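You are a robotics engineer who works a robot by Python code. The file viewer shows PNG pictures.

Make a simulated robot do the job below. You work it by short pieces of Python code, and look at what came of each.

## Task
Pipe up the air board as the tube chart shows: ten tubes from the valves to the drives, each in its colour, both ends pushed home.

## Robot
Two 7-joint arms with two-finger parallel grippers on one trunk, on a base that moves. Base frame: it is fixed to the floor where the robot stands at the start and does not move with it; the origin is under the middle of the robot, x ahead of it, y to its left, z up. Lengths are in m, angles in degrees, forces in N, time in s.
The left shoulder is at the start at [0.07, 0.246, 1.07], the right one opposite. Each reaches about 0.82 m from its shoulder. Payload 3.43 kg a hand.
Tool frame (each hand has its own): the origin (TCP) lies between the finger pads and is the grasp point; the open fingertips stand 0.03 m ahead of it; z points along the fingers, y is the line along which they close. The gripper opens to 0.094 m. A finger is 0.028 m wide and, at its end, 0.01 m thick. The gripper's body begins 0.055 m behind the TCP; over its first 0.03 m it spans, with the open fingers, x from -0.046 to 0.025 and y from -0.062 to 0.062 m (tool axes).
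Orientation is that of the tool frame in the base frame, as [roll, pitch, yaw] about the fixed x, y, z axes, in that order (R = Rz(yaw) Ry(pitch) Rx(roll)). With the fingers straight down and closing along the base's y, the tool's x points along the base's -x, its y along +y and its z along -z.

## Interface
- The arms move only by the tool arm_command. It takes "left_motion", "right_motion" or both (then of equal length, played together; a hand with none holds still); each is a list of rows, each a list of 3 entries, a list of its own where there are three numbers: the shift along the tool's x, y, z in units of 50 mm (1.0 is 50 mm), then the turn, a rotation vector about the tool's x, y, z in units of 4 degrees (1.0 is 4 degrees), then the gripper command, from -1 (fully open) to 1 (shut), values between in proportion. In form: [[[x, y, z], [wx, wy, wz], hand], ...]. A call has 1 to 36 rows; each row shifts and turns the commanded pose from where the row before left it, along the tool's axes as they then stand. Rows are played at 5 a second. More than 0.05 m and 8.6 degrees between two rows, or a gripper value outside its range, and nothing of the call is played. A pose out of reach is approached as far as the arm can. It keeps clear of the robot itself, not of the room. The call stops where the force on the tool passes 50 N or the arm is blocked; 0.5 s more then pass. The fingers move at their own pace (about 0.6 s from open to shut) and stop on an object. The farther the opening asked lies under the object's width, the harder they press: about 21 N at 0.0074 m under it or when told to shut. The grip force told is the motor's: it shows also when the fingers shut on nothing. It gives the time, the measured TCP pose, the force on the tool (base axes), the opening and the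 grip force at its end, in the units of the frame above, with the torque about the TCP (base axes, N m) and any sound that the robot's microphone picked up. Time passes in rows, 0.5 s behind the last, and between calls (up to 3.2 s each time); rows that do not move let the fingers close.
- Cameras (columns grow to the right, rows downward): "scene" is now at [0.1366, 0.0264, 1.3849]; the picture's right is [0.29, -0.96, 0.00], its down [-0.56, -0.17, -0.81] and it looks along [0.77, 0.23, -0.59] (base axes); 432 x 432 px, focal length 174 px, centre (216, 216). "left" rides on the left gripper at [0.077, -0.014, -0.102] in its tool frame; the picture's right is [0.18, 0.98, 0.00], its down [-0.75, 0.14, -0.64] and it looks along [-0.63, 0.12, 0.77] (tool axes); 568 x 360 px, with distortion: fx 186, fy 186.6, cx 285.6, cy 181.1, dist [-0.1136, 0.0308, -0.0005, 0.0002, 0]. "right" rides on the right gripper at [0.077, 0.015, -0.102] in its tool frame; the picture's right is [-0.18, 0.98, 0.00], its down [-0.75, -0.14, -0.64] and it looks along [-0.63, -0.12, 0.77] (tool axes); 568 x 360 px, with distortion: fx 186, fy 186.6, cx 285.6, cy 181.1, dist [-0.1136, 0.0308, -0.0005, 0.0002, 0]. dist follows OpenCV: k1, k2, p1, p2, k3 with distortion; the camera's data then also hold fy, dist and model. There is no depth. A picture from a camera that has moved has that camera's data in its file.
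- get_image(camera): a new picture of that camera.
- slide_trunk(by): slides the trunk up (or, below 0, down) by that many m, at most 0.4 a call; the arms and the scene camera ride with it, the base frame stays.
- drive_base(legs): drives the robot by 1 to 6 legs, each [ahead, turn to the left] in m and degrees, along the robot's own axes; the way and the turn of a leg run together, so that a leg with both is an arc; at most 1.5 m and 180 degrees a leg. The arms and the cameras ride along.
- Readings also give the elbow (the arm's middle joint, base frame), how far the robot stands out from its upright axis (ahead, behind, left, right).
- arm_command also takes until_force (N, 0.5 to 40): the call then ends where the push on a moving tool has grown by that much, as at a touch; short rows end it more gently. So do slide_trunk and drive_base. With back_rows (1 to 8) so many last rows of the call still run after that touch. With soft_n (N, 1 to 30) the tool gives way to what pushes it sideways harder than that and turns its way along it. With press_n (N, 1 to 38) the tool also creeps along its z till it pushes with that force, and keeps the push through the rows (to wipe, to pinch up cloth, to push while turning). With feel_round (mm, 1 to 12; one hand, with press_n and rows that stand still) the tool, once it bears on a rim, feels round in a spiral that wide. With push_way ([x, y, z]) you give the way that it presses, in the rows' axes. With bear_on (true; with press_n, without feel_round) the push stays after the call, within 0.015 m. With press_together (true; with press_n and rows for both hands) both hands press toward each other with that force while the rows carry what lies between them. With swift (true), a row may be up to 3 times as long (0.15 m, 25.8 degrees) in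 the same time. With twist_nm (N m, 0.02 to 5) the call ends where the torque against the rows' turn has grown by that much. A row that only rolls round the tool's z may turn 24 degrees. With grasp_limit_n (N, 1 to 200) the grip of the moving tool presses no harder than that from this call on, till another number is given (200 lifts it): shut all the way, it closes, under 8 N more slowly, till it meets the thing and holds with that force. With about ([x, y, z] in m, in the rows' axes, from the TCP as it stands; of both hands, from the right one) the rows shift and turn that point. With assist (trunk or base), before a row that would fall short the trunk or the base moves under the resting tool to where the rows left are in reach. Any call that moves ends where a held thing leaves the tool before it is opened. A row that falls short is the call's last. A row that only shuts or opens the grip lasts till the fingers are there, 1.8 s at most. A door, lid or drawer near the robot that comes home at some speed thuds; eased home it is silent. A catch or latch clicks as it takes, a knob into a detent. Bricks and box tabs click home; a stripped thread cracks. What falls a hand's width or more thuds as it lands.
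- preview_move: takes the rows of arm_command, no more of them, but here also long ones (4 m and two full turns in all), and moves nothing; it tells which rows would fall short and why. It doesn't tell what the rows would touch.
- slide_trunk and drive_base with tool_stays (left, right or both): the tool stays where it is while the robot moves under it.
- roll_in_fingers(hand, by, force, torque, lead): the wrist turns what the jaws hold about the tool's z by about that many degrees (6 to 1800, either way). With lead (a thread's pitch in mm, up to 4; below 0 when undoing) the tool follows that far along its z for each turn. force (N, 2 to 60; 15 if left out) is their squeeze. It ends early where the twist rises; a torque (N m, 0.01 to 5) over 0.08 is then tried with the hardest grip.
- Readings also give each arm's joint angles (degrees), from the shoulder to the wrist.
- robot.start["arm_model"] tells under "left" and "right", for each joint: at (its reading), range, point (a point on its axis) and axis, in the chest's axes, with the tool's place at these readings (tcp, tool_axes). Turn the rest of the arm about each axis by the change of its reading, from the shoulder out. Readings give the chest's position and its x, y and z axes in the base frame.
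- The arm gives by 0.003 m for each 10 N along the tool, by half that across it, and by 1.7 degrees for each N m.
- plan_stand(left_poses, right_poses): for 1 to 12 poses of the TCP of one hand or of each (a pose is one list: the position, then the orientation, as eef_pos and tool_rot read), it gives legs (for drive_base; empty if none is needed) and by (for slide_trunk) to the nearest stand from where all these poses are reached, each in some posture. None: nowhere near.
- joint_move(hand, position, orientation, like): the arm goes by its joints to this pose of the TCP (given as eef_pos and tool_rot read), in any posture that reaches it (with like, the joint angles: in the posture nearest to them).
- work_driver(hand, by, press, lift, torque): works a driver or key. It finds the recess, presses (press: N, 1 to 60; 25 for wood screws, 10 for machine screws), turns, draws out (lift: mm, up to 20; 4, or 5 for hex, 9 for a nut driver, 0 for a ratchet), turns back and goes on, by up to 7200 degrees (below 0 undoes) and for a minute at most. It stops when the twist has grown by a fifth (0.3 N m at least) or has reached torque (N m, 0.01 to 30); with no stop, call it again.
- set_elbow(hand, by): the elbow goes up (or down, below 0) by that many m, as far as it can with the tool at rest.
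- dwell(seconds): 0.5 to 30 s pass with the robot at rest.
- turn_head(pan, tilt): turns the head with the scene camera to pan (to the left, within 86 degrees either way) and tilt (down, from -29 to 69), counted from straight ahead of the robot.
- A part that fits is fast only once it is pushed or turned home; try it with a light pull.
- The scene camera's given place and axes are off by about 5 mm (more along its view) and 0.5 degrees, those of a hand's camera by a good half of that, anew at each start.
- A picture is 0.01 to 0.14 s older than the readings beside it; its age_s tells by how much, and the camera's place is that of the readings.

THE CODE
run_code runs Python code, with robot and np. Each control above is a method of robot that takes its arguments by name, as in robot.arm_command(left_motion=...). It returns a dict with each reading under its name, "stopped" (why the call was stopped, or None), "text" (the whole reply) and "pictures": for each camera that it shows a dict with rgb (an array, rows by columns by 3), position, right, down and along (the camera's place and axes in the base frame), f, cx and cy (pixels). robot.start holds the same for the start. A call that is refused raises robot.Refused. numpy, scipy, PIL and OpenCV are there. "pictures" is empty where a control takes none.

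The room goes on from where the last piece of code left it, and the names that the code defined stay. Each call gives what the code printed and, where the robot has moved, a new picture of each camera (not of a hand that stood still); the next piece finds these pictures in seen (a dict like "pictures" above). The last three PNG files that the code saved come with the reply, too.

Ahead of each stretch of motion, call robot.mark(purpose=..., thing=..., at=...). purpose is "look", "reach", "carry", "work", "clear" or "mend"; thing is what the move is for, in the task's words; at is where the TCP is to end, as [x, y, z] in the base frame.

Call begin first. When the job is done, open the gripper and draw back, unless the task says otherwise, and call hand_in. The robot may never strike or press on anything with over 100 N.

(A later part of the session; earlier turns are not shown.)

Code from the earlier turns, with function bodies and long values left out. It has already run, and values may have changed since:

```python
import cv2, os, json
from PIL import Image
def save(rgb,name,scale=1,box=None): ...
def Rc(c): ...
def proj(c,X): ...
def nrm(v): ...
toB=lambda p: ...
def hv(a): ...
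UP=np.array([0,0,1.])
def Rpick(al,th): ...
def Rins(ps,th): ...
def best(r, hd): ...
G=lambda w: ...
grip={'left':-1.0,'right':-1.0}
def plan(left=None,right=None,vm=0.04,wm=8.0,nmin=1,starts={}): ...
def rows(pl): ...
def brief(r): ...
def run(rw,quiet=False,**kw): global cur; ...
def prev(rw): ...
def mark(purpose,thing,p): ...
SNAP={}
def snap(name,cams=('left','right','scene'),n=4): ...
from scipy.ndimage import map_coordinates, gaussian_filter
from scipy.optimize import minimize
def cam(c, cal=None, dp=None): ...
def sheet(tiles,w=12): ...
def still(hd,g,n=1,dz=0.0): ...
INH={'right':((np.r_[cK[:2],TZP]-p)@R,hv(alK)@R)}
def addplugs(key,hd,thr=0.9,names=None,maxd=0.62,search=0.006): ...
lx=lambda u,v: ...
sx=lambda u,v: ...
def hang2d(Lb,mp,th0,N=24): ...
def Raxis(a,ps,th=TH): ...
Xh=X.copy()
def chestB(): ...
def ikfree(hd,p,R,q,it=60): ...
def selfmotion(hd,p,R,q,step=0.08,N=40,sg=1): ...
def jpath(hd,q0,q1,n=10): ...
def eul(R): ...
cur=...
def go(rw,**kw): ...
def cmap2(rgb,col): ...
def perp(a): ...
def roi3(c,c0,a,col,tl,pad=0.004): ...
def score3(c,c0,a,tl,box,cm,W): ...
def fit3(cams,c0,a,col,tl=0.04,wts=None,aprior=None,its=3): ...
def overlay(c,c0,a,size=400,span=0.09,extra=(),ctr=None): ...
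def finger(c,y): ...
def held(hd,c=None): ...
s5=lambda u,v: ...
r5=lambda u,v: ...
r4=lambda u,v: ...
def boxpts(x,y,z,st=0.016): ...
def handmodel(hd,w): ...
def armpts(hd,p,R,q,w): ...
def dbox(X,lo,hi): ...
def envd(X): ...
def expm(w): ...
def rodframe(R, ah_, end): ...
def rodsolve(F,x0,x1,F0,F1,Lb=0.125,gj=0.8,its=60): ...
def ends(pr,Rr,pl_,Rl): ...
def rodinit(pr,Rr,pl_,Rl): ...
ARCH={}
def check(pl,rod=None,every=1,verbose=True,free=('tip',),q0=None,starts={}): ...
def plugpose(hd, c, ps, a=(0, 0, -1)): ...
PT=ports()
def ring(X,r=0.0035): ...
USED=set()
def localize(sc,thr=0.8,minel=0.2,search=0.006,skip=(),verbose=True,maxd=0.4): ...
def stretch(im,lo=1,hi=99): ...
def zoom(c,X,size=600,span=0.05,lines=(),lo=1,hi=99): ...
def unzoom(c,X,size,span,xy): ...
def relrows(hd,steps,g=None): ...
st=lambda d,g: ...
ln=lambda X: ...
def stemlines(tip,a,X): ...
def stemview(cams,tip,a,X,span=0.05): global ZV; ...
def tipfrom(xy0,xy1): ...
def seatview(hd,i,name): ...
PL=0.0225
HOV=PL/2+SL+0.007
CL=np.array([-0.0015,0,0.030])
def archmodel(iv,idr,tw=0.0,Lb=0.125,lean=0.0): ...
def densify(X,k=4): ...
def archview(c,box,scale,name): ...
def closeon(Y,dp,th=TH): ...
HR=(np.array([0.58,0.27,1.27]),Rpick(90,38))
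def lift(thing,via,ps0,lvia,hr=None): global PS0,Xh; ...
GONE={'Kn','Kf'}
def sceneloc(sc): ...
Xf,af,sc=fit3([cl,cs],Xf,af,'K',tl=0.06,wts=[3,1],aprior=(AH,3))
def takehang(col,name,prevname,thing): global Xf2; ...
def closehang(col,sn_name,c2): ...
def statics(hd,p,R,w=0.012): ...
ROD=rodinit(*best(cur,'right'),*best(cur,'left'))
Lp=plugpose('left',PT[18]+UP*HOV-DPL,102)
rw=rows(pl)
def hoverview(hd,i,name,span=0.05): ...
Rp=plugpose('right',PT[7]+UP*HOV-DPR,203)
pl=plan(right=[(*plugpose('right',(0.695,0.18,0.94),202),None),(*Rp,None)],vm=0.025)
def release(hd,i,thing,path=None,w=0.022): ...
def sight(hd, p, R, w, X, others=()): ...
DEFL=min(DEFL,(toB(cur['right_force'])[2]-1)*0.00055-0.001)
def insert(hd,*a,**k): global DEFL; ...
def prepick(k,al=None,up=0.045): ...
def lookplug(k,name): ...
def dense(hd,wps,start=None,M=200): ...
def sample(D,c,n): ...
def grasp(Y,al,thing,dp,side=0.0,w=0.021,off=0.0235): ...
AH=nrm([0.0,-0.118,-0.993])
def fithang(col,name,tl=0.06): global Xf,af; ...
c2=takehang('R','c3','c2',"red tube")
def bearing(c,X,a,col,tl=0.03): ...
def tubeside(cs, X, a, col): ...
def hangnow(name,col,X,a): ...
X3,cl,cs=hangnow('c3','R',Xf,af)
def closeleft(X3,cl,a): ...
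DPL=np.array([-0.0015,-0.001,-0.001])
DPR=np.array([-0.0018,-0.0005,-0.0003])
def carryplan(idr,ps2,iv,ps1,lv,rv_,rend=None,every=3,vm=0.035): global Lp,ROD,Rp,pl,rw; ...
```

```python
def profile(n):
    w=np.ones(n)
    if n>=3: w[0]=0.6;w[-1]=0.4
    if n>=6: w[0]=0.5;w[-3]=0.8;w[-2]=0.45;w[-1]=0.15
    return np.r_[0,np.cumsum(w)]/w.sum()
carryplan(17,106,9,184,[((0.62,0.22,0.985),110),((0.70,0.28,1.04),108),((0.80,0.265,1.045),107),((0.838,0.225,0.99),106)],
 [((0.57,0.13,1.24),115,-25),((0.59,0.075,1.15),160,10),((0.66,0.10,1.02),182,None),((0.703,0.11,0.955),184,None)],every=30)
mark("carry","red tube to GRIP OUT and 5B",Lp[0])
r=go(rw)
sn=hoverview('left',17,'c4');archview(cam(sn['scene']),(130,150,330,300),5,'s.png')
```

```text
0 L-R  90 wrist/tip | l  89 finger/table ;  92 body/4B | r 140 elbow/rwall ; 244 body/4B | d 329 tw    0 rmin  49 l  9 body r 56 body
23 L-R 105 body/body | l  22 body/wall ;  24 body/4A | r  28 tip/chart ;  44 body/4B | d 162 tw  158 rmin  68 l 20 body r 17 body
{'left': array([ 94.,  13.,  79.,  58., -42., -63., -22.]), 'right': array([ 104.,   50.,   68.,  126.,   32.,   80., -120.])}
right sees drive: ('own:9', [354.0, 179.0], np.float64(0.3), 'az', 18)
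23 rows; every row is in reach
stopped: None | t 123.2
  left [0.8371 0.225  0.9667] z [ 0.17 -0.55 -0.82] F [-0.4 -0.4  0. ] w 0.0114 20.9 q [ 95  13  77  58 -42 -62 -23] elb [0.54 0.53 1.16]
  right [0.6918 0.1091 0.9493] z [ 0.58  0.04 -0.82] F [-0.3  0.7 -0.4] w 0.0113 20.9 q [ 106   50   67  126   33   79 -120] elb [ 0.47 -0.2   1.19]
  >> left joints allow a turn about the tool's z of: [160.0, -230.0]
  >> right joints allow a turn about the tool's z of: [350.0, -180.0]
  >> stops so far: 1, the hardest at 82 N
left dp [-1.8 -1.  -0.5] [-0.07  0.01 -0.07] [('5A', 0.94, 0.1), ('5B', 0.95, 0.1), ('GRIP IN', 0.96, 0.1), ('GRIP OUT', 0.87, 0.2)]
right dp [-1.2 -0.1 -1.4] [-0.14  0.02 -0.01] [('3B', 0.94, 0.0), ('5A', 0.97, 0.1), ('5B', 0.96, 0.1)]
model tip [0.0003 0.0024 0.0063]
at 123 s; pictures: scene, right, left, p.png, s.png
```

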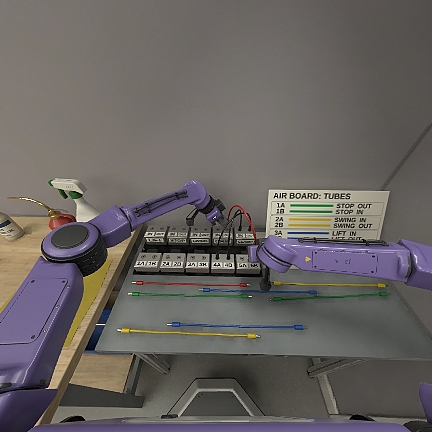

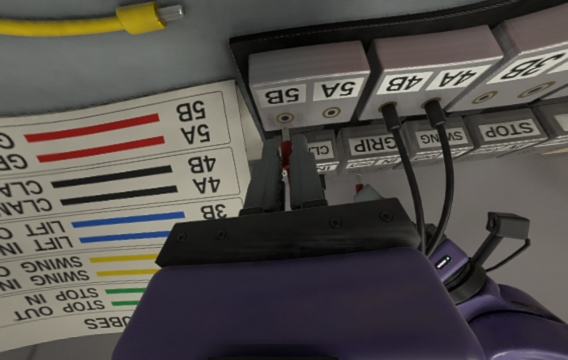

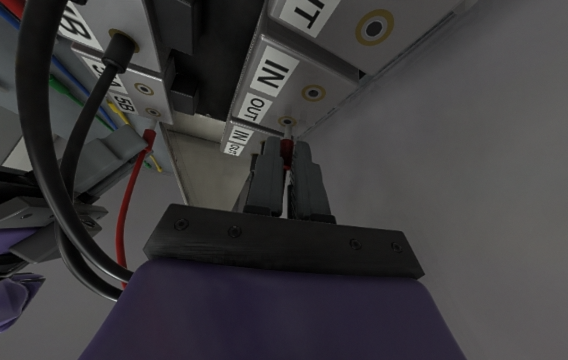

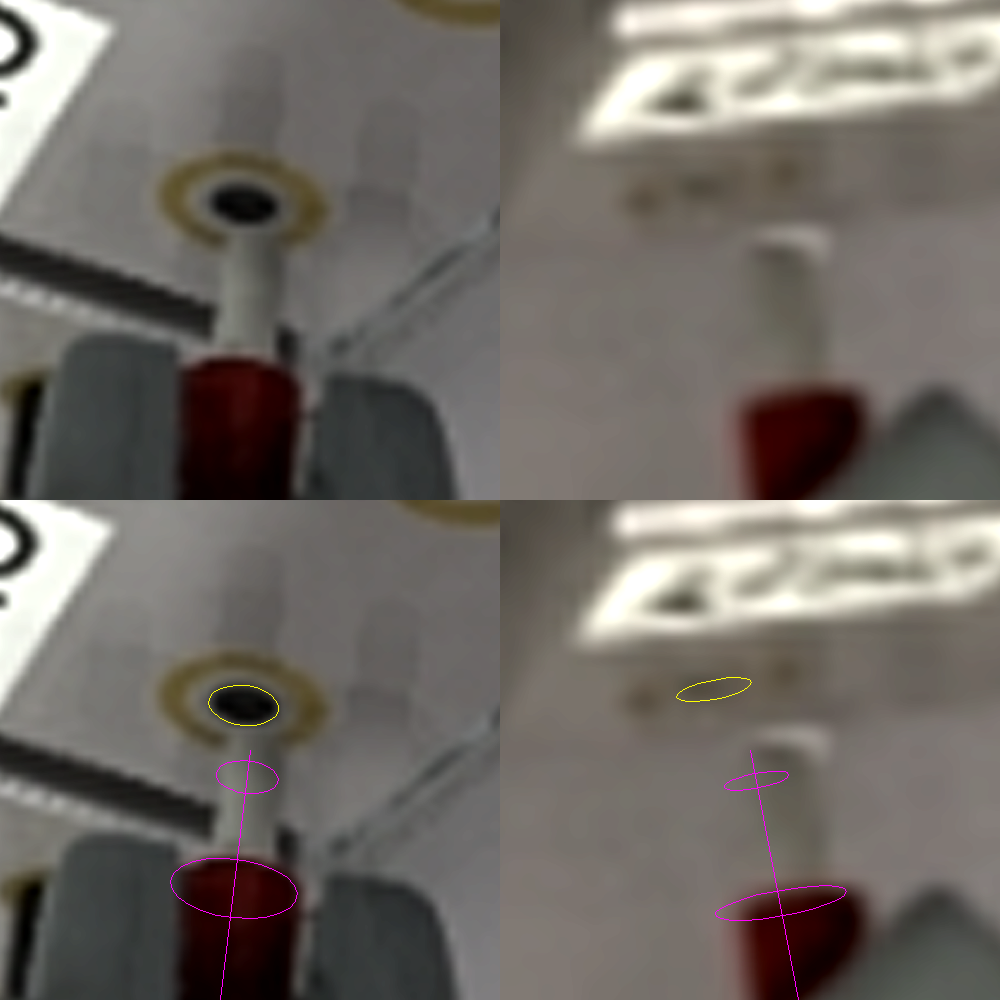

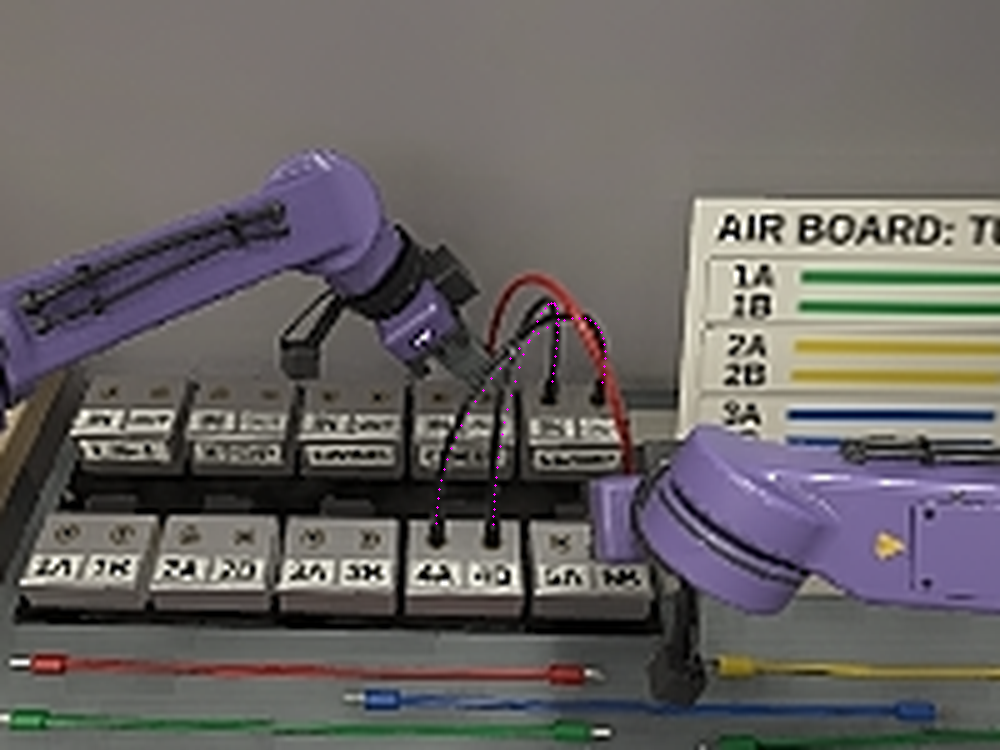

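```python
T1,e=tipfrom((254,243),(778,246));print(T1-PT[17],e)
c0=ZV[0][0];print('tip in tool',(T1-c0['tcp'])@c0['Rt'],'model',(ZV[1]-c0['tcp'])@c0['Rt'])
ok=insert('left',17,T1,"red tube into GRIP OUT")
def unload(hd):
    p,R=best(cur,hd);st=lambda d:[[float(x) for x in np.array(d)@R/0.05],[0,0,0],1.0]
    r=run({hd+'_motion':[st(UP*(DEFL+0.001))]},quiet=True);Fz=toB(r[hd+'_force'])[2];print('unloaded to',round(Fz,1),r['stopped'],best(cur,hd)[0]-p)
    if Fz>4.5:
        r=run({hd+'_motion':[st(UP*(Fz-1)*0.0005)]},quiet=True);Fz=toB(r[hd+'_force'])[2];print('unloaded to',round(Fz,1))
        if Fz>4.5: raise RuntimeError('still loaded')
if ok:
    unload('left');USED.add(17)
    seatview('left',17,'c5');os.replace('p.png','s.png');save(np.array(Image.open('s.png')),'s.png')
    sn=hoverview('right',9,'c6')
```

```text
[-0.0004  0.0047  0.0066] [array([-0. , -0.3]), array([-0.1,  0.2])]
tip in tool [0.0155 0.     0.0497] model [ 0.0137 -0.      0.0514]
moved [ 0.     -0.0039 -0.0215] depth 0.0149 defl 0.0091 F [-4.1  4.3 12.8] ['heard: snap'] None z 0.03511647850748778
unloaded to 0.9 None [-0.     -0.0001 -0.0003]
right dp [-1.6 -0.4  0.1] [-0.11 -0.13  0.04] [('3B', 0.94, 0.0), ('5A', 0.96, 0.0), ('5B', 0.95, 0.0), ('STOP OUT', 0.86, 0.1), ('GRIP IN', 0.87, 0.1)]
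left dp [-1.2 -1.9 -0.3] [-0.08  0.05 -0.03] [('5A', 0.93, 0.1), ('5B', 0.94, 0.0), ('SWING OUT', 0.94, 0.1), ('GRIP IN', 0.93, 0.3)]
model tip [ 0.0005 -0.0002  0.0097]
at 127 s; pictures: scene, left, s.png, p.png
```

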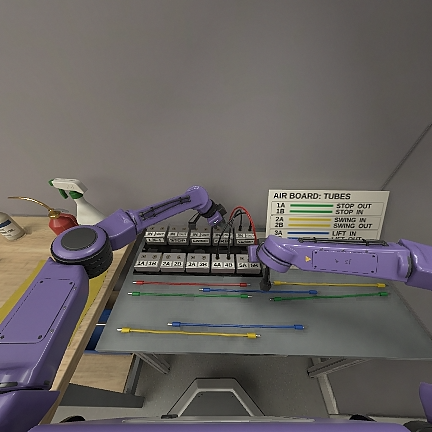

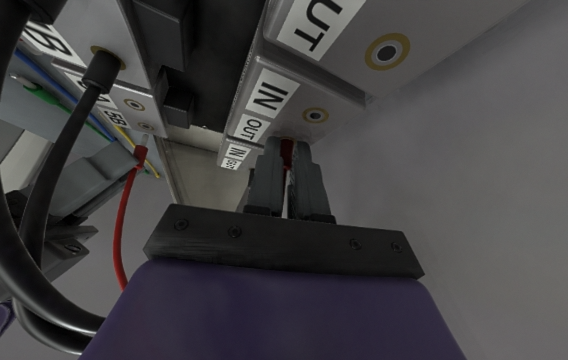

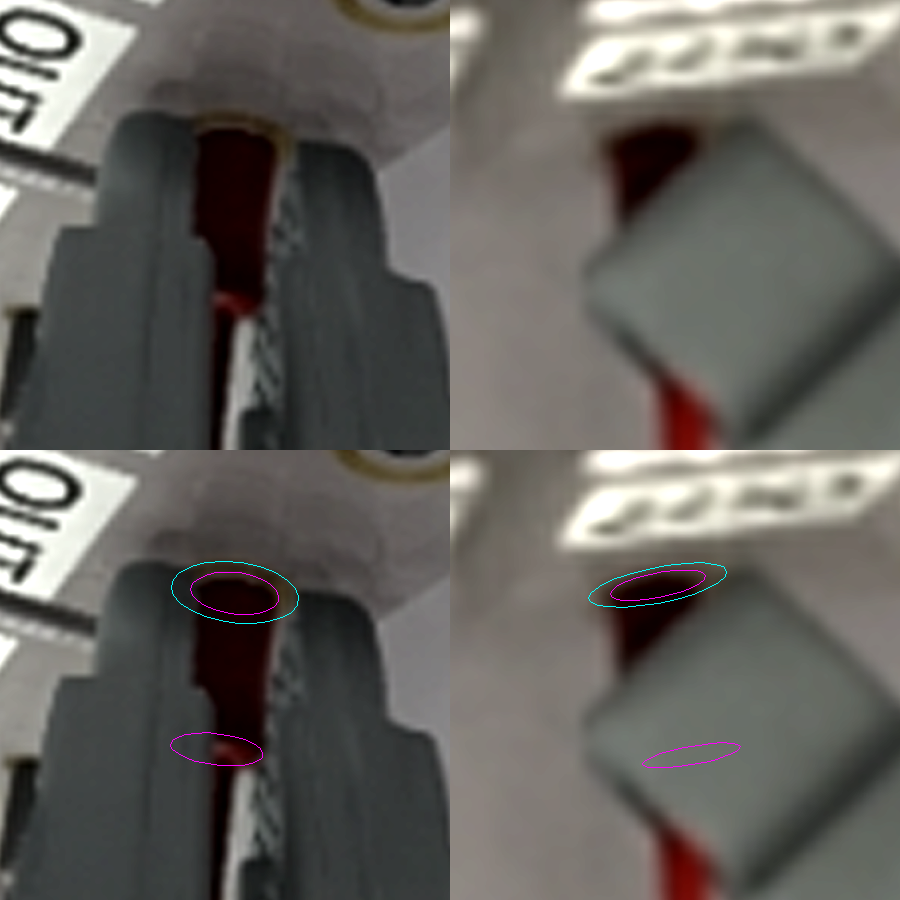

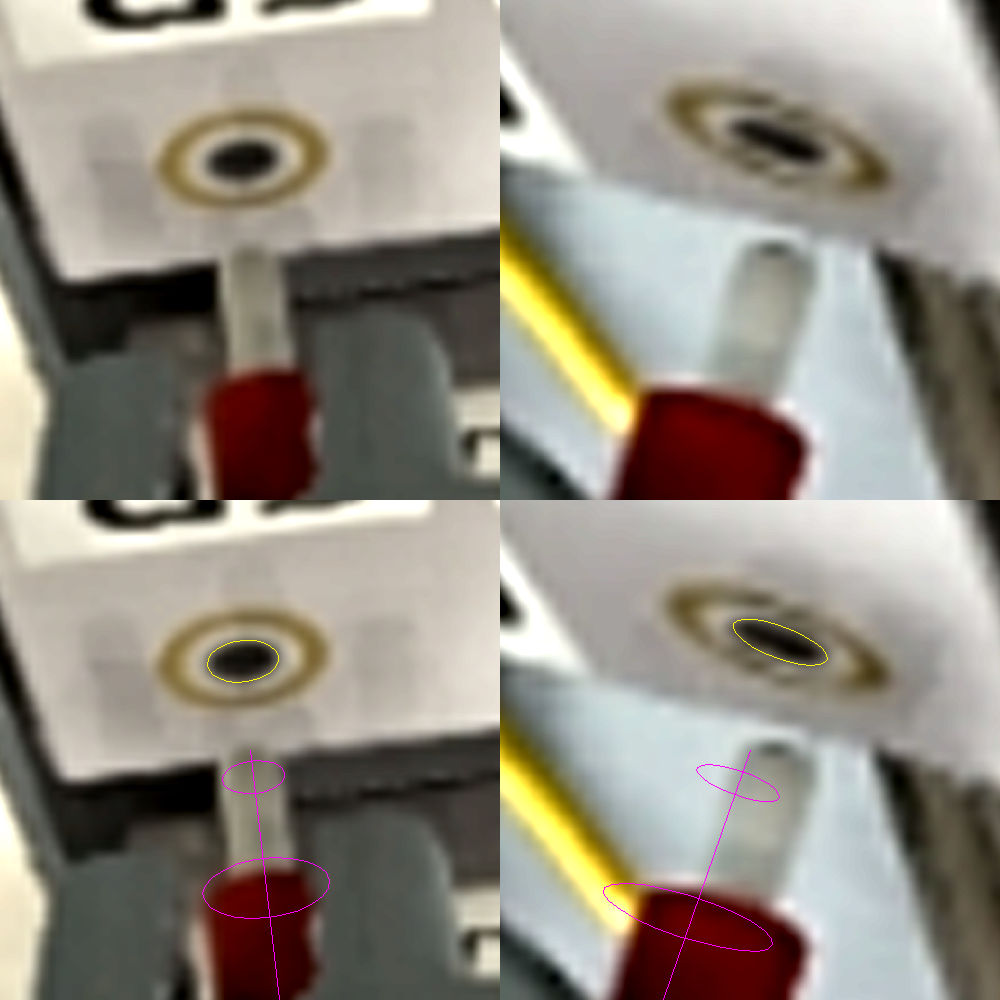

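```python
T1,e=tipfrom((248,255),(782,253));print(T1-PT[9],e)
c0=ZV[0][0];print('tip in tool',(T1-c0['tcp'])@c0['Rt'],'model',(ZV[1]-c0['tcp'])@c0['Rt'])
ok=insert('right',9,T1,"red tube into 5B",depth=0.0225)
if ok: unload('right');USED.add(9)
seatview('right',9,'c7');
```

```text
[ 0.0026 -0.0006  0.009 ] [array([-0. ,  0.1]), array([-0. , -0.1])]
tip in tool [ 0.0101 -0.0005  0.0535] model [0.0114 0.     0.0518]
moved [-0.004   0.0007 -0.0254] depth 0.0164 defl 0.0061 F [-2.  -2.6 15.9] ['heard: snap'] None z 0.033037964274591713
unloaded to 2.3 None [ 0.0011 -0.0002  0.0012]
at 130 s; pictures: scene, right, p.png
```

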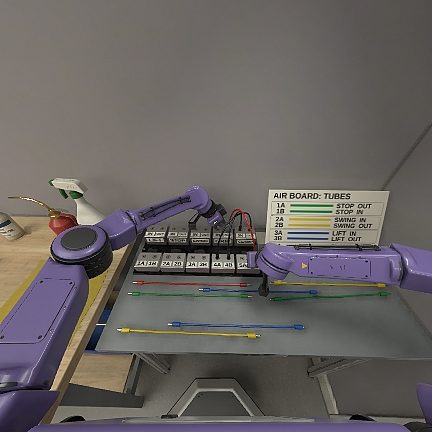

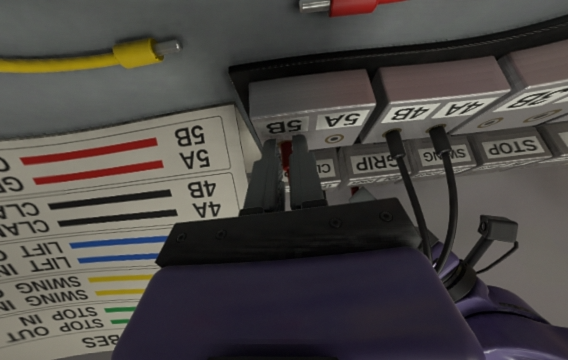

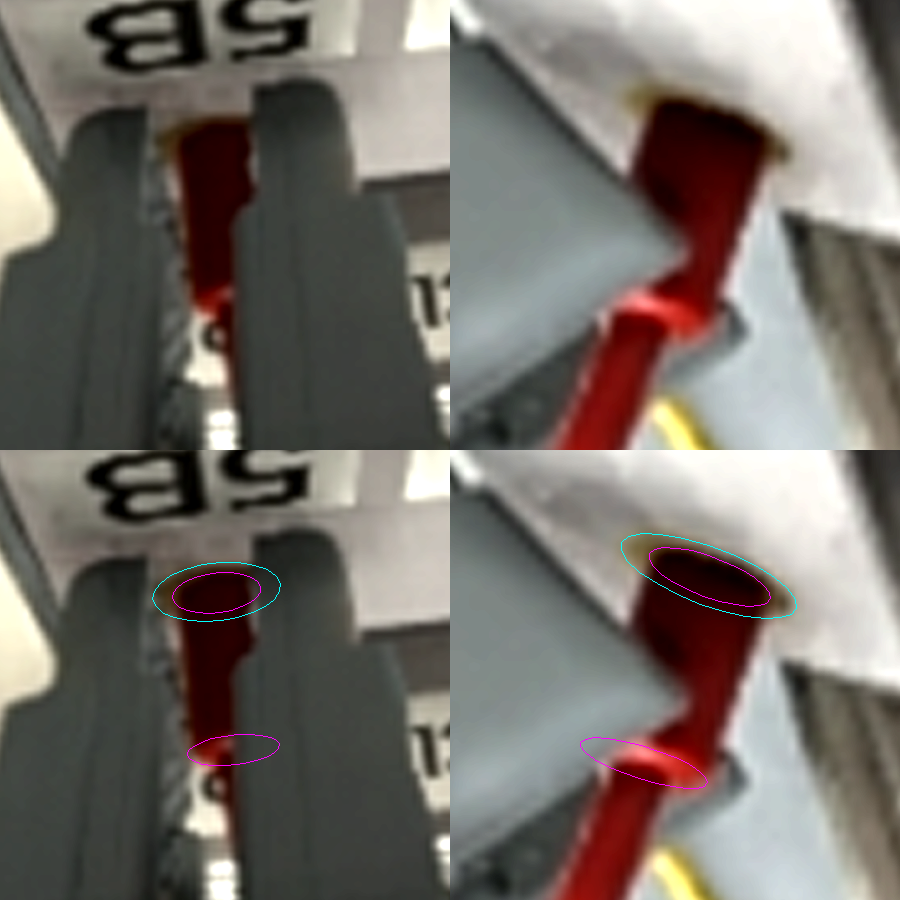

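```python
ARCH['5B']=densify(archmodel(9,17,0))
def relboth(paths,thing,w=0.022,every=3,vm=0.035,run_=True):
    global rw,pl
    head={};st0={};wps={}
    for hd,path in paths.items():
        p,R=best(cur,hd);n_=nrm(R[:,0]*[1,1,0]);st=lambda d,g:[[float(x) for x in np.array(d)@R/0.05],[0,0,0],g]
        head[hd]=[st(UP*0.0005,G(w)),st(UP*0.003+n_*0.004,G(w))];p1=p+UP*0.0035+n_*0.004;st0[hd]=(p1,R)
        wps[hd]=[(p1+UP*0.008+n_*0.018,R,G(w))]+path
    g0=dict(grip)
    for hd in paths: grip[hd]=G(w)
    pl=plan(**wps,vm=vm,starts=st0);grip.update(g0);check(pl,None,every);rr=rows(pl)
    rw={hd+'_motion':head[hd]+rr[hd+'_motion'] for hd in paths};prev(rw)
pp,Rg=prepick('RfL',72)
print(statics('right',pp-UP*0.045,Rg,0.028))
A,la=armpts('right',pp-UP*0.045,Rg,None,0.028);d=envd(A[:,:3])['valves']-A[:,3];print({l:round(d[la==l].min(),3) for l in set(la)})
LWAIT=(np.array([0.79,0.43,1.08]),Rins(112,35))
relboth({'left':[(np.array([0.815,0.31,1.01]),Rins(108,35),G(0.04)),(*LWAIT,G(0.04))],
 'right':[(np.array([0.615,0.14,0.965]),Rins(178,26),G(0.032)),(np.array([0.585,0.29,0.96]),Rins(122,-17),None),(pp,Rg,G(0.034))]},"red tube")
```

```text
(['body/table 23', 'body/valves 13'], np.float64(0.0001), [55.0, 2.0, 98.0, 88.0, 29.0, 46.0, 5.0])
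{np.str_('tip'): np.float64(0.015), np.str_('camera'): np.float64(0.101), np.str_('flange'): np.float64(0.047), np.str_('finger'): np.float64(0.013), np.str_('wrist'): np.float64(0.076), np.str_('body'): np.float64(0.013)}
 0 L-R 111 body/body | l  22 body/wall ;   6 tip/5B | r  23 tip/chart ;   7 tip/5B
 3 L-R 151 body/body | l  30 body/wall ;  26 tip/5B | r  84 finger/valves ;  65 tip/5B
 6 L-R 135 body/body | l  37 body/wall ;  52 tip/5B | r  88 finger/valves ;  75 body/4B
 9 L-R 121 body/body | l  44 body/wall ;  77 finger/4A | r  86 finger/valves ;  69 body/4B
12 L-R 105 body/wrist | l  51 body/wall ;  96 tip/4A | r  79 finger/valves ;  63 body/4A
15 L-R 107 body/wrist | l  58 body/wall ; 122 tip/4A | r  69 finger/valves ;  75 wrist/4B
18 L-R  92 body/camera | l  65 body/wall ; 152 tip/4A | r  49 finger/valves ;  81 wrist/4B
21 L-R  87 body/camera | l  70 body/wall ; 177 tip/4A | r  28 finger/valves ;  96 forearm/4B
22 L-R  87 body/camera | l  70 body/wall ; 179 tip/4A | r  27 finger/valves ;  98 forearm/4B
24 rows; every row is in reach
at 130 s; pictures: scene
```

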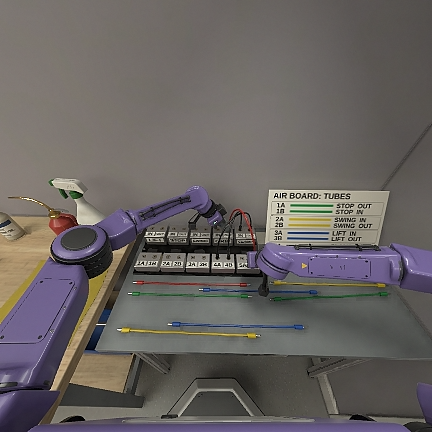

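```python
mark("clear","red tube's plugs at GRIP OUT and 5B",pp)
def runsplit(rw,k,purpose,thing,at,**kw):
    # the first k rows under the current mark, the rest under a new one
    return run(rw,**kw)
r=run(rw)
Y,al,dp=lookplug('RfL','d1')
```

```text
stopped: None | t 136.8
  left [0.7908 0.4295 1.0777] z [ 0.21 -0.54 -0.81] F [ 0.4  0.6 -0.4] w 0.0402 0.0 q [110  48  76  84 -34 -75 -18] elb [0.45 0.69 1.21]
  right [0.6169 0.5015 0.9231] z [ 0.24  0.78 -0.58] F [0.8 0.3 0. ] w 0.0346 0.1 q [ 56   1 103  91  30  55   0] elb [0.51 0.03 0.99]
  >> left joints allow a turn about the tool's z of: [170.0, -240.0]
  >> right joints allow a turn about the tool's z of: [90.0, -300.0]
  >> stops so far: 1, the hardest at 82 N
right dp [ 0.4 -0.9  1. ] [-0.11 -0.12 -0.14] [('1A', 0.96, 0.1), ('1B', 0.96, 0.1), ('2A', 0.96, 0.2), ('2B', 0.95, 0.1), ('3A', 0.92, 0.0), ('LIFT IN', 0.91, 0.0)]
RfL [0.6251 0.5228 0.8585] 90.6 0.97 was [0.6247 0.5216 0.8585]
at 137 s; pictures: scene, right, left, p.png, s.png
```

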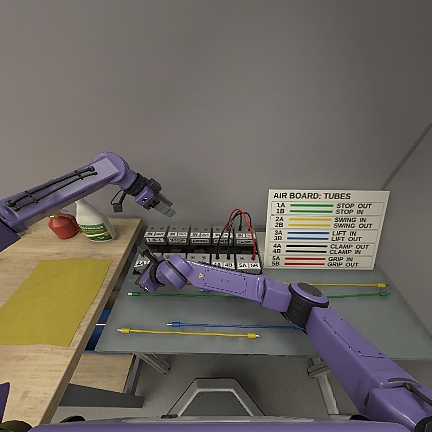

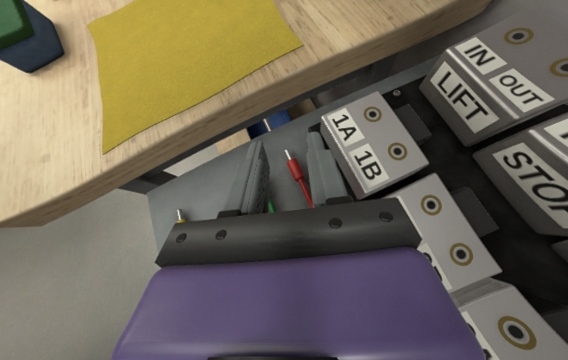

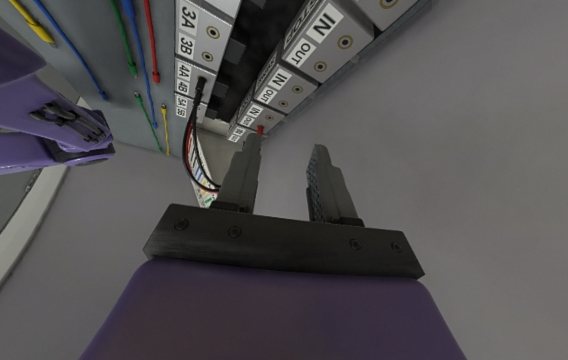

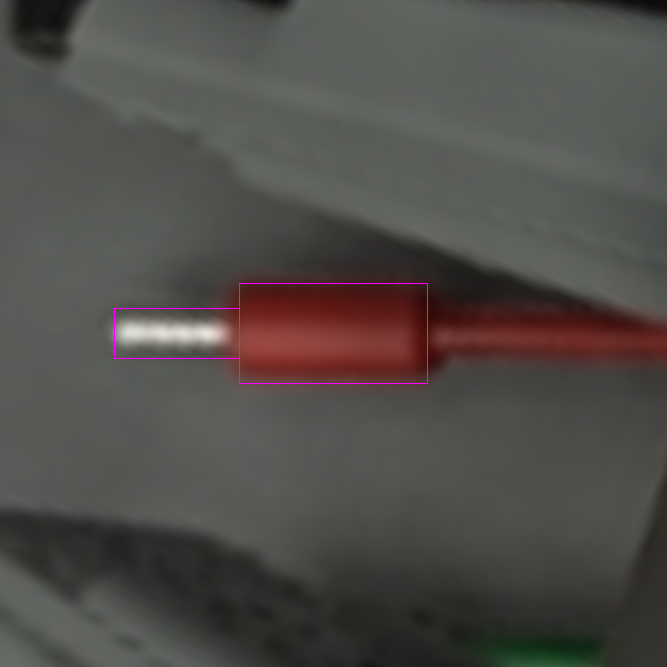

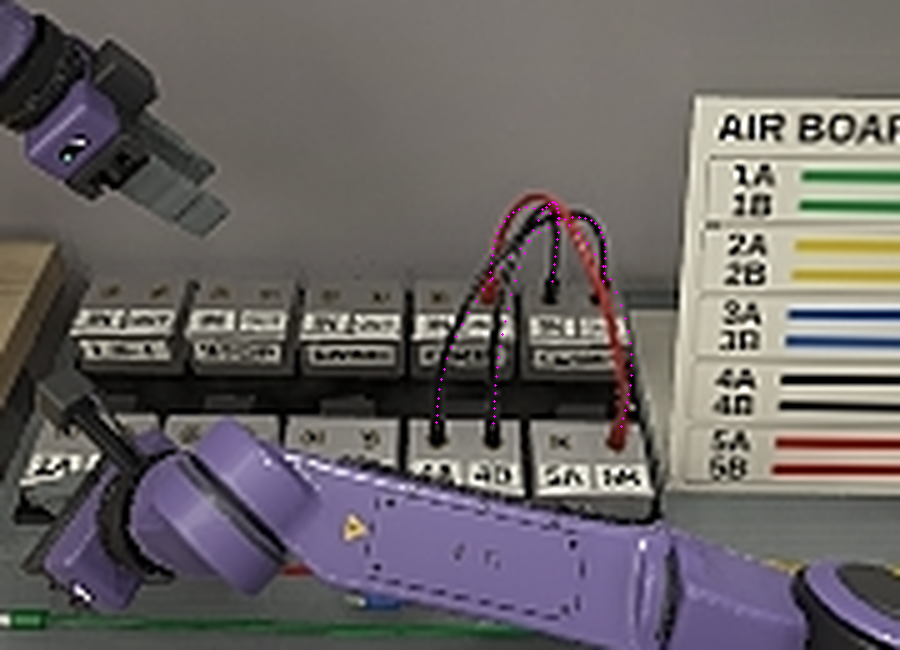

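```python
Y2=Y-0.006*hv(al)+0.006*hv(72)
grasp(Y2,72,"red tube (5A to GRIP IN)",dp*[1,1,0],side=-0.0005,w=0.026,off=0.024)
```

```text
at [ 0.     -0.0018  0.0001] None [-0.0989  0.0146  0.    ]
stopped: None | t 139.9
  left [0.7907 0.4296 1.0779] z [ 0.21 -0.54 -0.82] F [0.1 0.1 0.3] w 0.0402 0.0 q [110  48  76  84 -34 -75 -18] elb [0.45 0.69 1.21]
  right [0.6187 0.499  0.8789] z [ 0.26  0.78 -0.57] F [-0.2 -1.3 -0.7] w 0.0111 20.8 q [ 51   2 102  88  27  49   0] elb [0.49 0.03 0.97]
  >> right joints allow a turn about the tool's z of: [80.0, -270.0]
  >> stops so far: 1, the hardest at 82 N
(array([-0.0023, -0.    ,  0.0326]), array([0.5736, 0.    , 0.8192]))
at 140 s; pictures: scene, right, p.png
```

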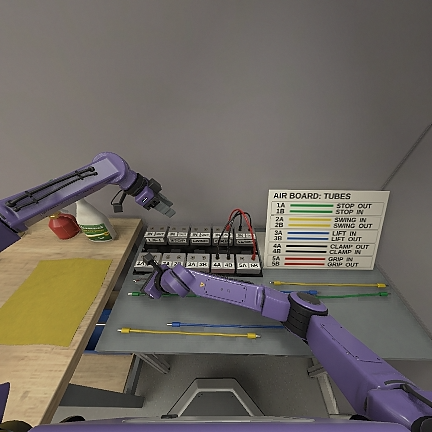

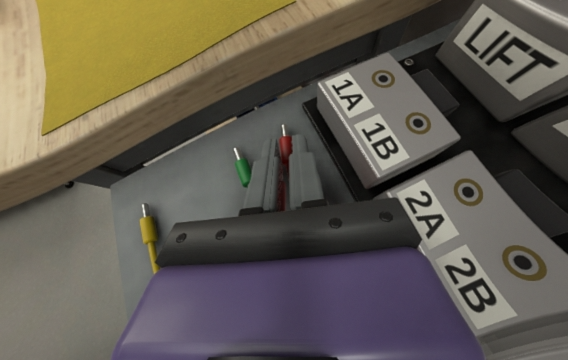

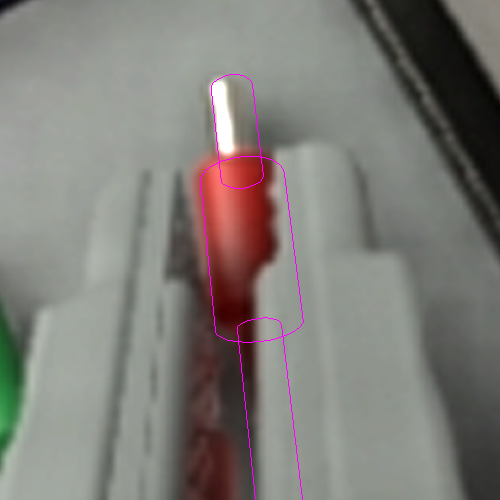

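```python
sn=snap('d2',('right',),12);c=cam(sn['right']);T=[]
piv=INH['right'][0]-0.008*INH['right'][1]
for th in (35,45,55,65):
    a=np.array([np.sin(np.radians(th)),0,np.cos(np.radians(th))]);cc=piv+0.008*a
    T.append(overlay(c,c['tcp']+c['Rt']@cc,c['Rt']@a,450,0.06,ctr=held('right')[0]))
cp=cam(SNAP['c7']['right']);
T.append(zoom(c,held('right')[0],450,0.06));T.append(zoom(cam(SNAP['c6']['right']),SNAP['c6']['right']['tcp']+SNAP['c6']['right']['Rt']@INH['right'][0],450,0.06))
save(sheet(T,3),'p.png')
```

```text
at 140 s; pictures: p.png
```

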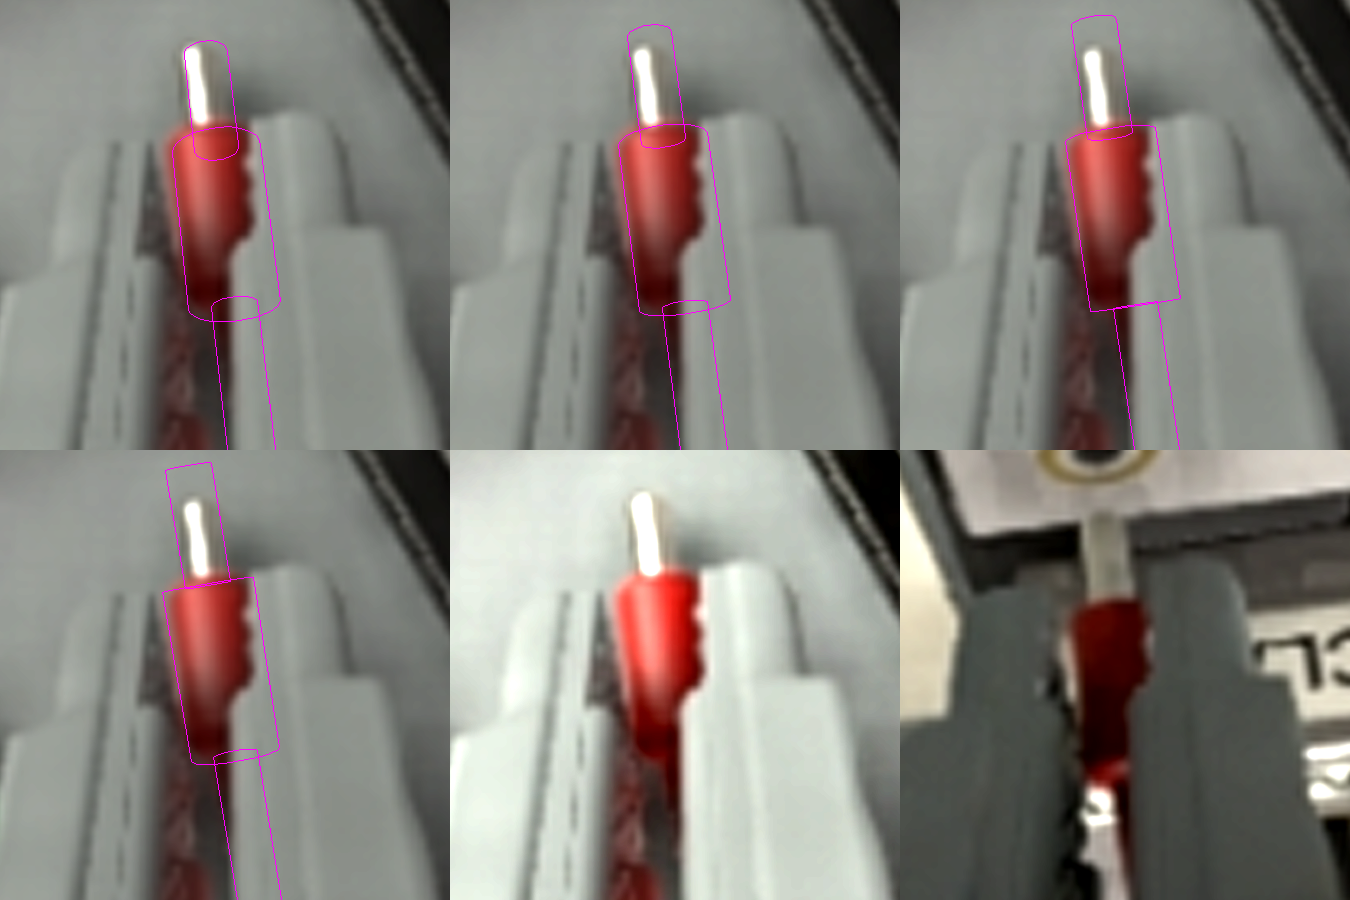

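```python
GONE.add('Rf');INH['right']=(np.array([-0.0030,0,0.0345]),INH['right'][1]);HOFF=np.array([0.0,-0.133,-0.317])
def lift(thing,via,ps0,lvia,lvia2=(),hr=None):
    global Xh,PS0
    hr=hr or HR;p,R=best(cur,'right');PS0=ps0
    Xh=hr[0]+hr[1]@INH['right'][0]+HOFF;Rh=Raxis(AH,ps0);ph=Xh-Rh@CL
    pl=plan(right=[(p+UP*0.03,R,None)]+via+[(*hr,None)],left=lvia,vm=0.035)
    q_,_=check(pl,None,3)
    st={hd:(pl[hd][0][-1],pl[hd][1][-1]) for hd in pl};wl=list(lvia2)+[(ph-0.05*Rh[:,2],Rh,G(0.04))]
    check(plan(left=wl,vm=0.035,starts=st),None,3,q0=q_,starts=st)
    def act():
        mark("carry",thing,hr[0]);r=go(rows(pl),quiet=True)
        if r['stopped']: raise RuntimeError(r['stopped'])
        mark("reach","free end of the "+thing,ph);r=go(rows(plan(left=wl,vm=0.035)))
    return act
act=lift("red tube (5A to GRIP IN)",[(np.array([0.615,0.46,1.0]),Rpick(80,37),None),(np.array([0.60,0.35,1.17]),Rpick(88,38),None)],110,
  None,[(np.array([0.67,0.40,1.02]),Rins(111,38),None),(np.array([0.59,0.30,0.995]),Rins(110,40),None)])
```

```text
0 L-R 113 body/camera | r  12 body/valves ;  85 wrist/4A
 3 L-R  72 body/camera | r  63 finger/valves ;  91 forearm/4B
 6 L-R  84 body/camera | r 131 elbow/table ; 113 forearm/4B
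 9 L-R 109 body/tip | r 168 upper/head ; 156 body/4B
12 L-R 147 body/tip | r 168 upper/head ; 194 body/4B
15 L-R 193 wrist/tip | r 161 wrist/head ; 242 body/4B
16 L-R 197 wrist/tip | r 160 wrist/head ; 245 body/4B
 0 L-R 197 wrist/tip | l  70 body/wall ; 178 tip/4A
 3 L-R 170 wrist/tip | l 127 wrist/bottle ; 149 tip/4A
 6 L-R 145 wrist/tip | l 109 finger/valves ; 122 tip/4A
 9 L-R 100 wrist/tip | l 105 finger/valves ;  95 tip/4A
12 L-R  70 wrist/tip | l  93 wrist/chest ; 104 finger/4B
13 L-R  69 wrist/tip | l  93 wrist/chest ; 104 finger/4B
at 140 s; pictures: none, as the robot has not moved
```

```python
act()
```

```text
stopped: None | t 147.0
  left [0.5627 0.2129 0.9863] z [ 0.21 -0.63 -0.75] F [-1.   0.3 -1. ] w 0.0402 0.1 q [109  38  69 131 -92 -41  42] elb [0.48 0.65 1.22]
  right [0.5802 0.268  1.272 ] z [-0.    0.79 -0.61] F [-0.6 -0.4  0. ] w 0.0111 20.8 q [ 92  33 130 108  86  90 -33] elb [ 0.52 -0.14  1.18]
  >> left joints allow a turn about the tool's z of: [210.0, -130.0]
  >> stops so far: 1, the hardest at 82 N
at 147 s; pictures: scene, right, left
```

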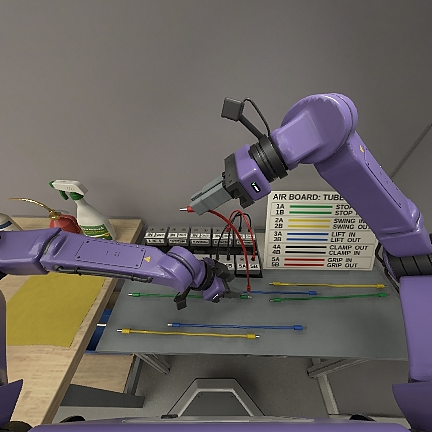

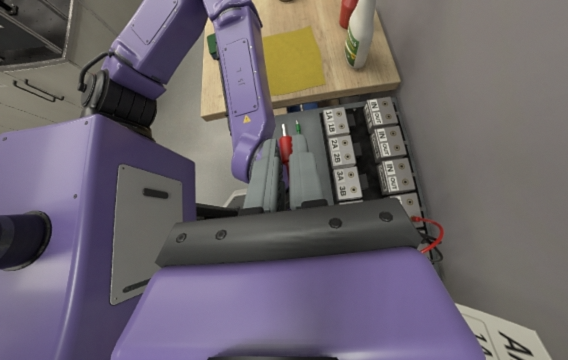

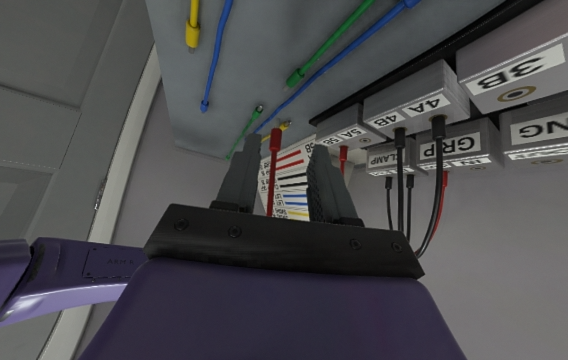

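```python
def fithang(col,name):
    global Xf,af
    sn=snap(name,('left','scene'));cl=localize(sn['left'],minel=0.15,maxd=0.45);bst=(-2,None)
    for dy in np.arange(-0.02,0.0201,0.002):
        for dz in np.arange(-0.016,0.0161,0.002):
            X=Xh+cl['Rt'][:,1]*dy+UP*dz;s_=score3(cl,X,AH,0.02,*roi3(cl,X,AH,col,0.02))
            if s_>bst[0]: bst=(s_,X)
    Xf,cl,cs=hangnow(name,col,bst[1],AH)
    X_,af,sc=fit3([cl,cs],Xf,AH,col,tl=0.06,wts=[3,1],aprior=(AH,2),its=1);print('full fit',X_-Xf,af,sc,'vs expected',Xf-Xh)
    hr=held('right')
    save(sheet([overlay(c,Xf,af,480,0.12) for c in (cl,cs)]+[overlay(cs,*hr,480,0.10)],3),'p.png')
fithang('R','d3')
```

```text
left dp [-0.6 -0.8 -1.5] [-0.05  0.07 -0.  ] [('3B', 0.94, 0.0), ('5A', 0.97, 0.0)]
scene corr [ 0.01 -0.01  0.02] 11
plug [0.5757 0.1515 0.9355] score 0.8 side sd 0.0006 in tool [-0.0138 -0.0067  0.0778]
full fit [ 0.0001 -0.0013  0.0001] [-0.02   -0.1451 -0.9892] [0.84, 0.9] vs expected [-0.0043 -0.0109  0.0061]
at 147 s; pictures: p.png
```

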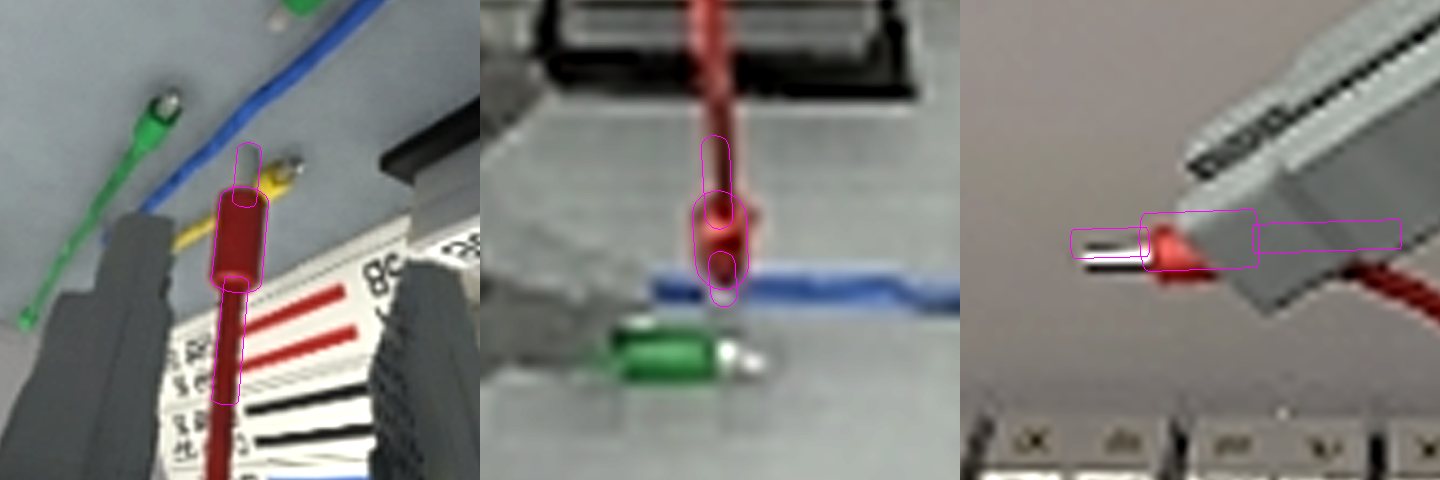

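```python
def takehang(col,name,prevname,thing,lead=(0,0.001,-0.0005)):
    global X3,cl3
    dp=SNAP[prevname]['left']['dp'];Rh=Raxis(af,PS0);ph=Xf+np.array(lead)-Rh@CL-dp[:3]
    mark("reach","free end of the "+thing,ph)
    r=go(rows(plan(left=[(ph,Rh,G(0.028))],vm=0.02)),quiet=True)
    sn=snap(name,('left','scene'));c2=localize(sn['left'],minel=0.12,maxd=0.45)
    if not np.any(sn['left']['dp']): sn['left']['dp']=dp
    X3,cl3,cs=hangnow(name,col,Xf,af);w=cur['left_gripper_width']/2
    save(sheet([overlay(c,X3,af,500,0.10,[finger(cl3,w),finger(cl3,-w)]) for c in (cl3,cs)],2),'p.png')
af=nrm([-0.012,-0.132,-0.99])
takehang('R','d4','d3',"red tube")
```

```text
left dp [-0.9 -0.5 -1.2] [-0.    0.06 -0.02] [('5A', 0.95, 0.0)]
scene corr [-0.   -0.01  0.01] 10
plug [0.5773 0.1519 0.9344] score 0.47 side sd 0.0003 in tool [-0.0019  0.001   0.0306]
at 149 s; pictures: scene, left, p.png
```

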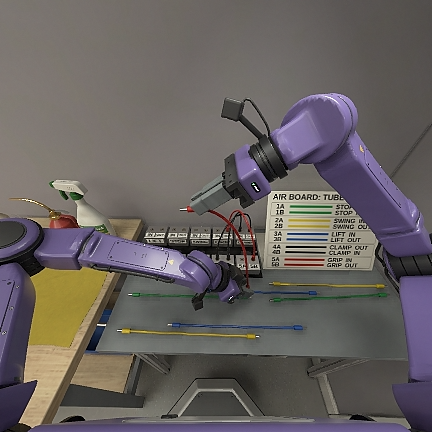

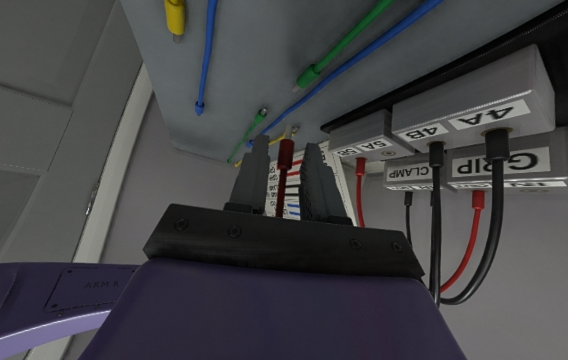

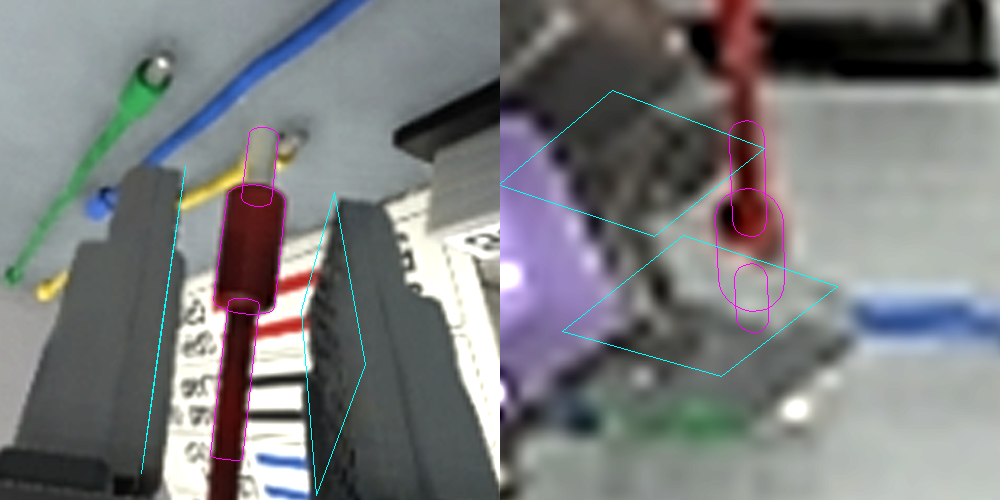

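```python
closeleft(X3,cl3,af)
INH['left']=(INH['left'][0]+[0.0008,0,-0.0006],INH['left'][1])
Lp=plugpose('left',PT[16]+UP*HOV-DPL,106)
for ps in (170,176,184,188,192,196):
    Rp=plugpose('right',PT[8]+UP*HOV-DPR,ps);print(ps,sight('right',*Rp,0.012,PT[16]+UP*0.012,[('left',*Lp)]),statics('right',Rp[0]-UP*0.022,Rp[1])[0])
for ps in (102,106,110):
    Lp=plugpose('left',PT[16]+UP*PL/2,ps);print(ps,sight('left',*Lp,0.012,PT[8]+UP*0.012,[('right',*Rp)]),statics('left',*Lp)[0])
```

```text
nudge 0 (array([-0.0019,  0.    ,  0.0306]), array([0.5726, 0.    , 0.8198])) 0.0112
170 ('own:11 4B:11', [378.0, 169.0], np.float64(0.29), 'az', 11) ['body/4B 7']
176 ('own:10 4B:4', [367.0, 173.0], np.float64(0.29), 'az', 14) ['body/4B 12', 'finger/5B 19']
184 ('own:9 4B:-1', [353.0, 177.0], np.float64(0.3), 'az', 18) ['body/4B 19', 'finger/5B 16']
188 ('own:9 4B:4', [346.0, 179.0], np.float64(0.3), 'az', 20) ['finger/5B 15']
192 ('own:5 4B:8', [340.0, 181.0], np.float64(0.3), 'az', 22) ['body/5B 13']
196 ('own:1 4B:13', [333.0, 182.0], np.float64(0.31), 'az', 24) ['body/5B 10']
102 ('4B:13', [153.0, 141.0], np.float64(0.26), 'az', -111) ['body/wall 21']
106 ('4B:12', [144.0, 137.0], np.float64(0.25), 'az', -109) ['body/wall 23']
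110 ('4B:11', [135.0, 131.0], np.float64(0.24), 'az', -108) ['body/wall 25']
at 149 s; pictures: scene, left
```

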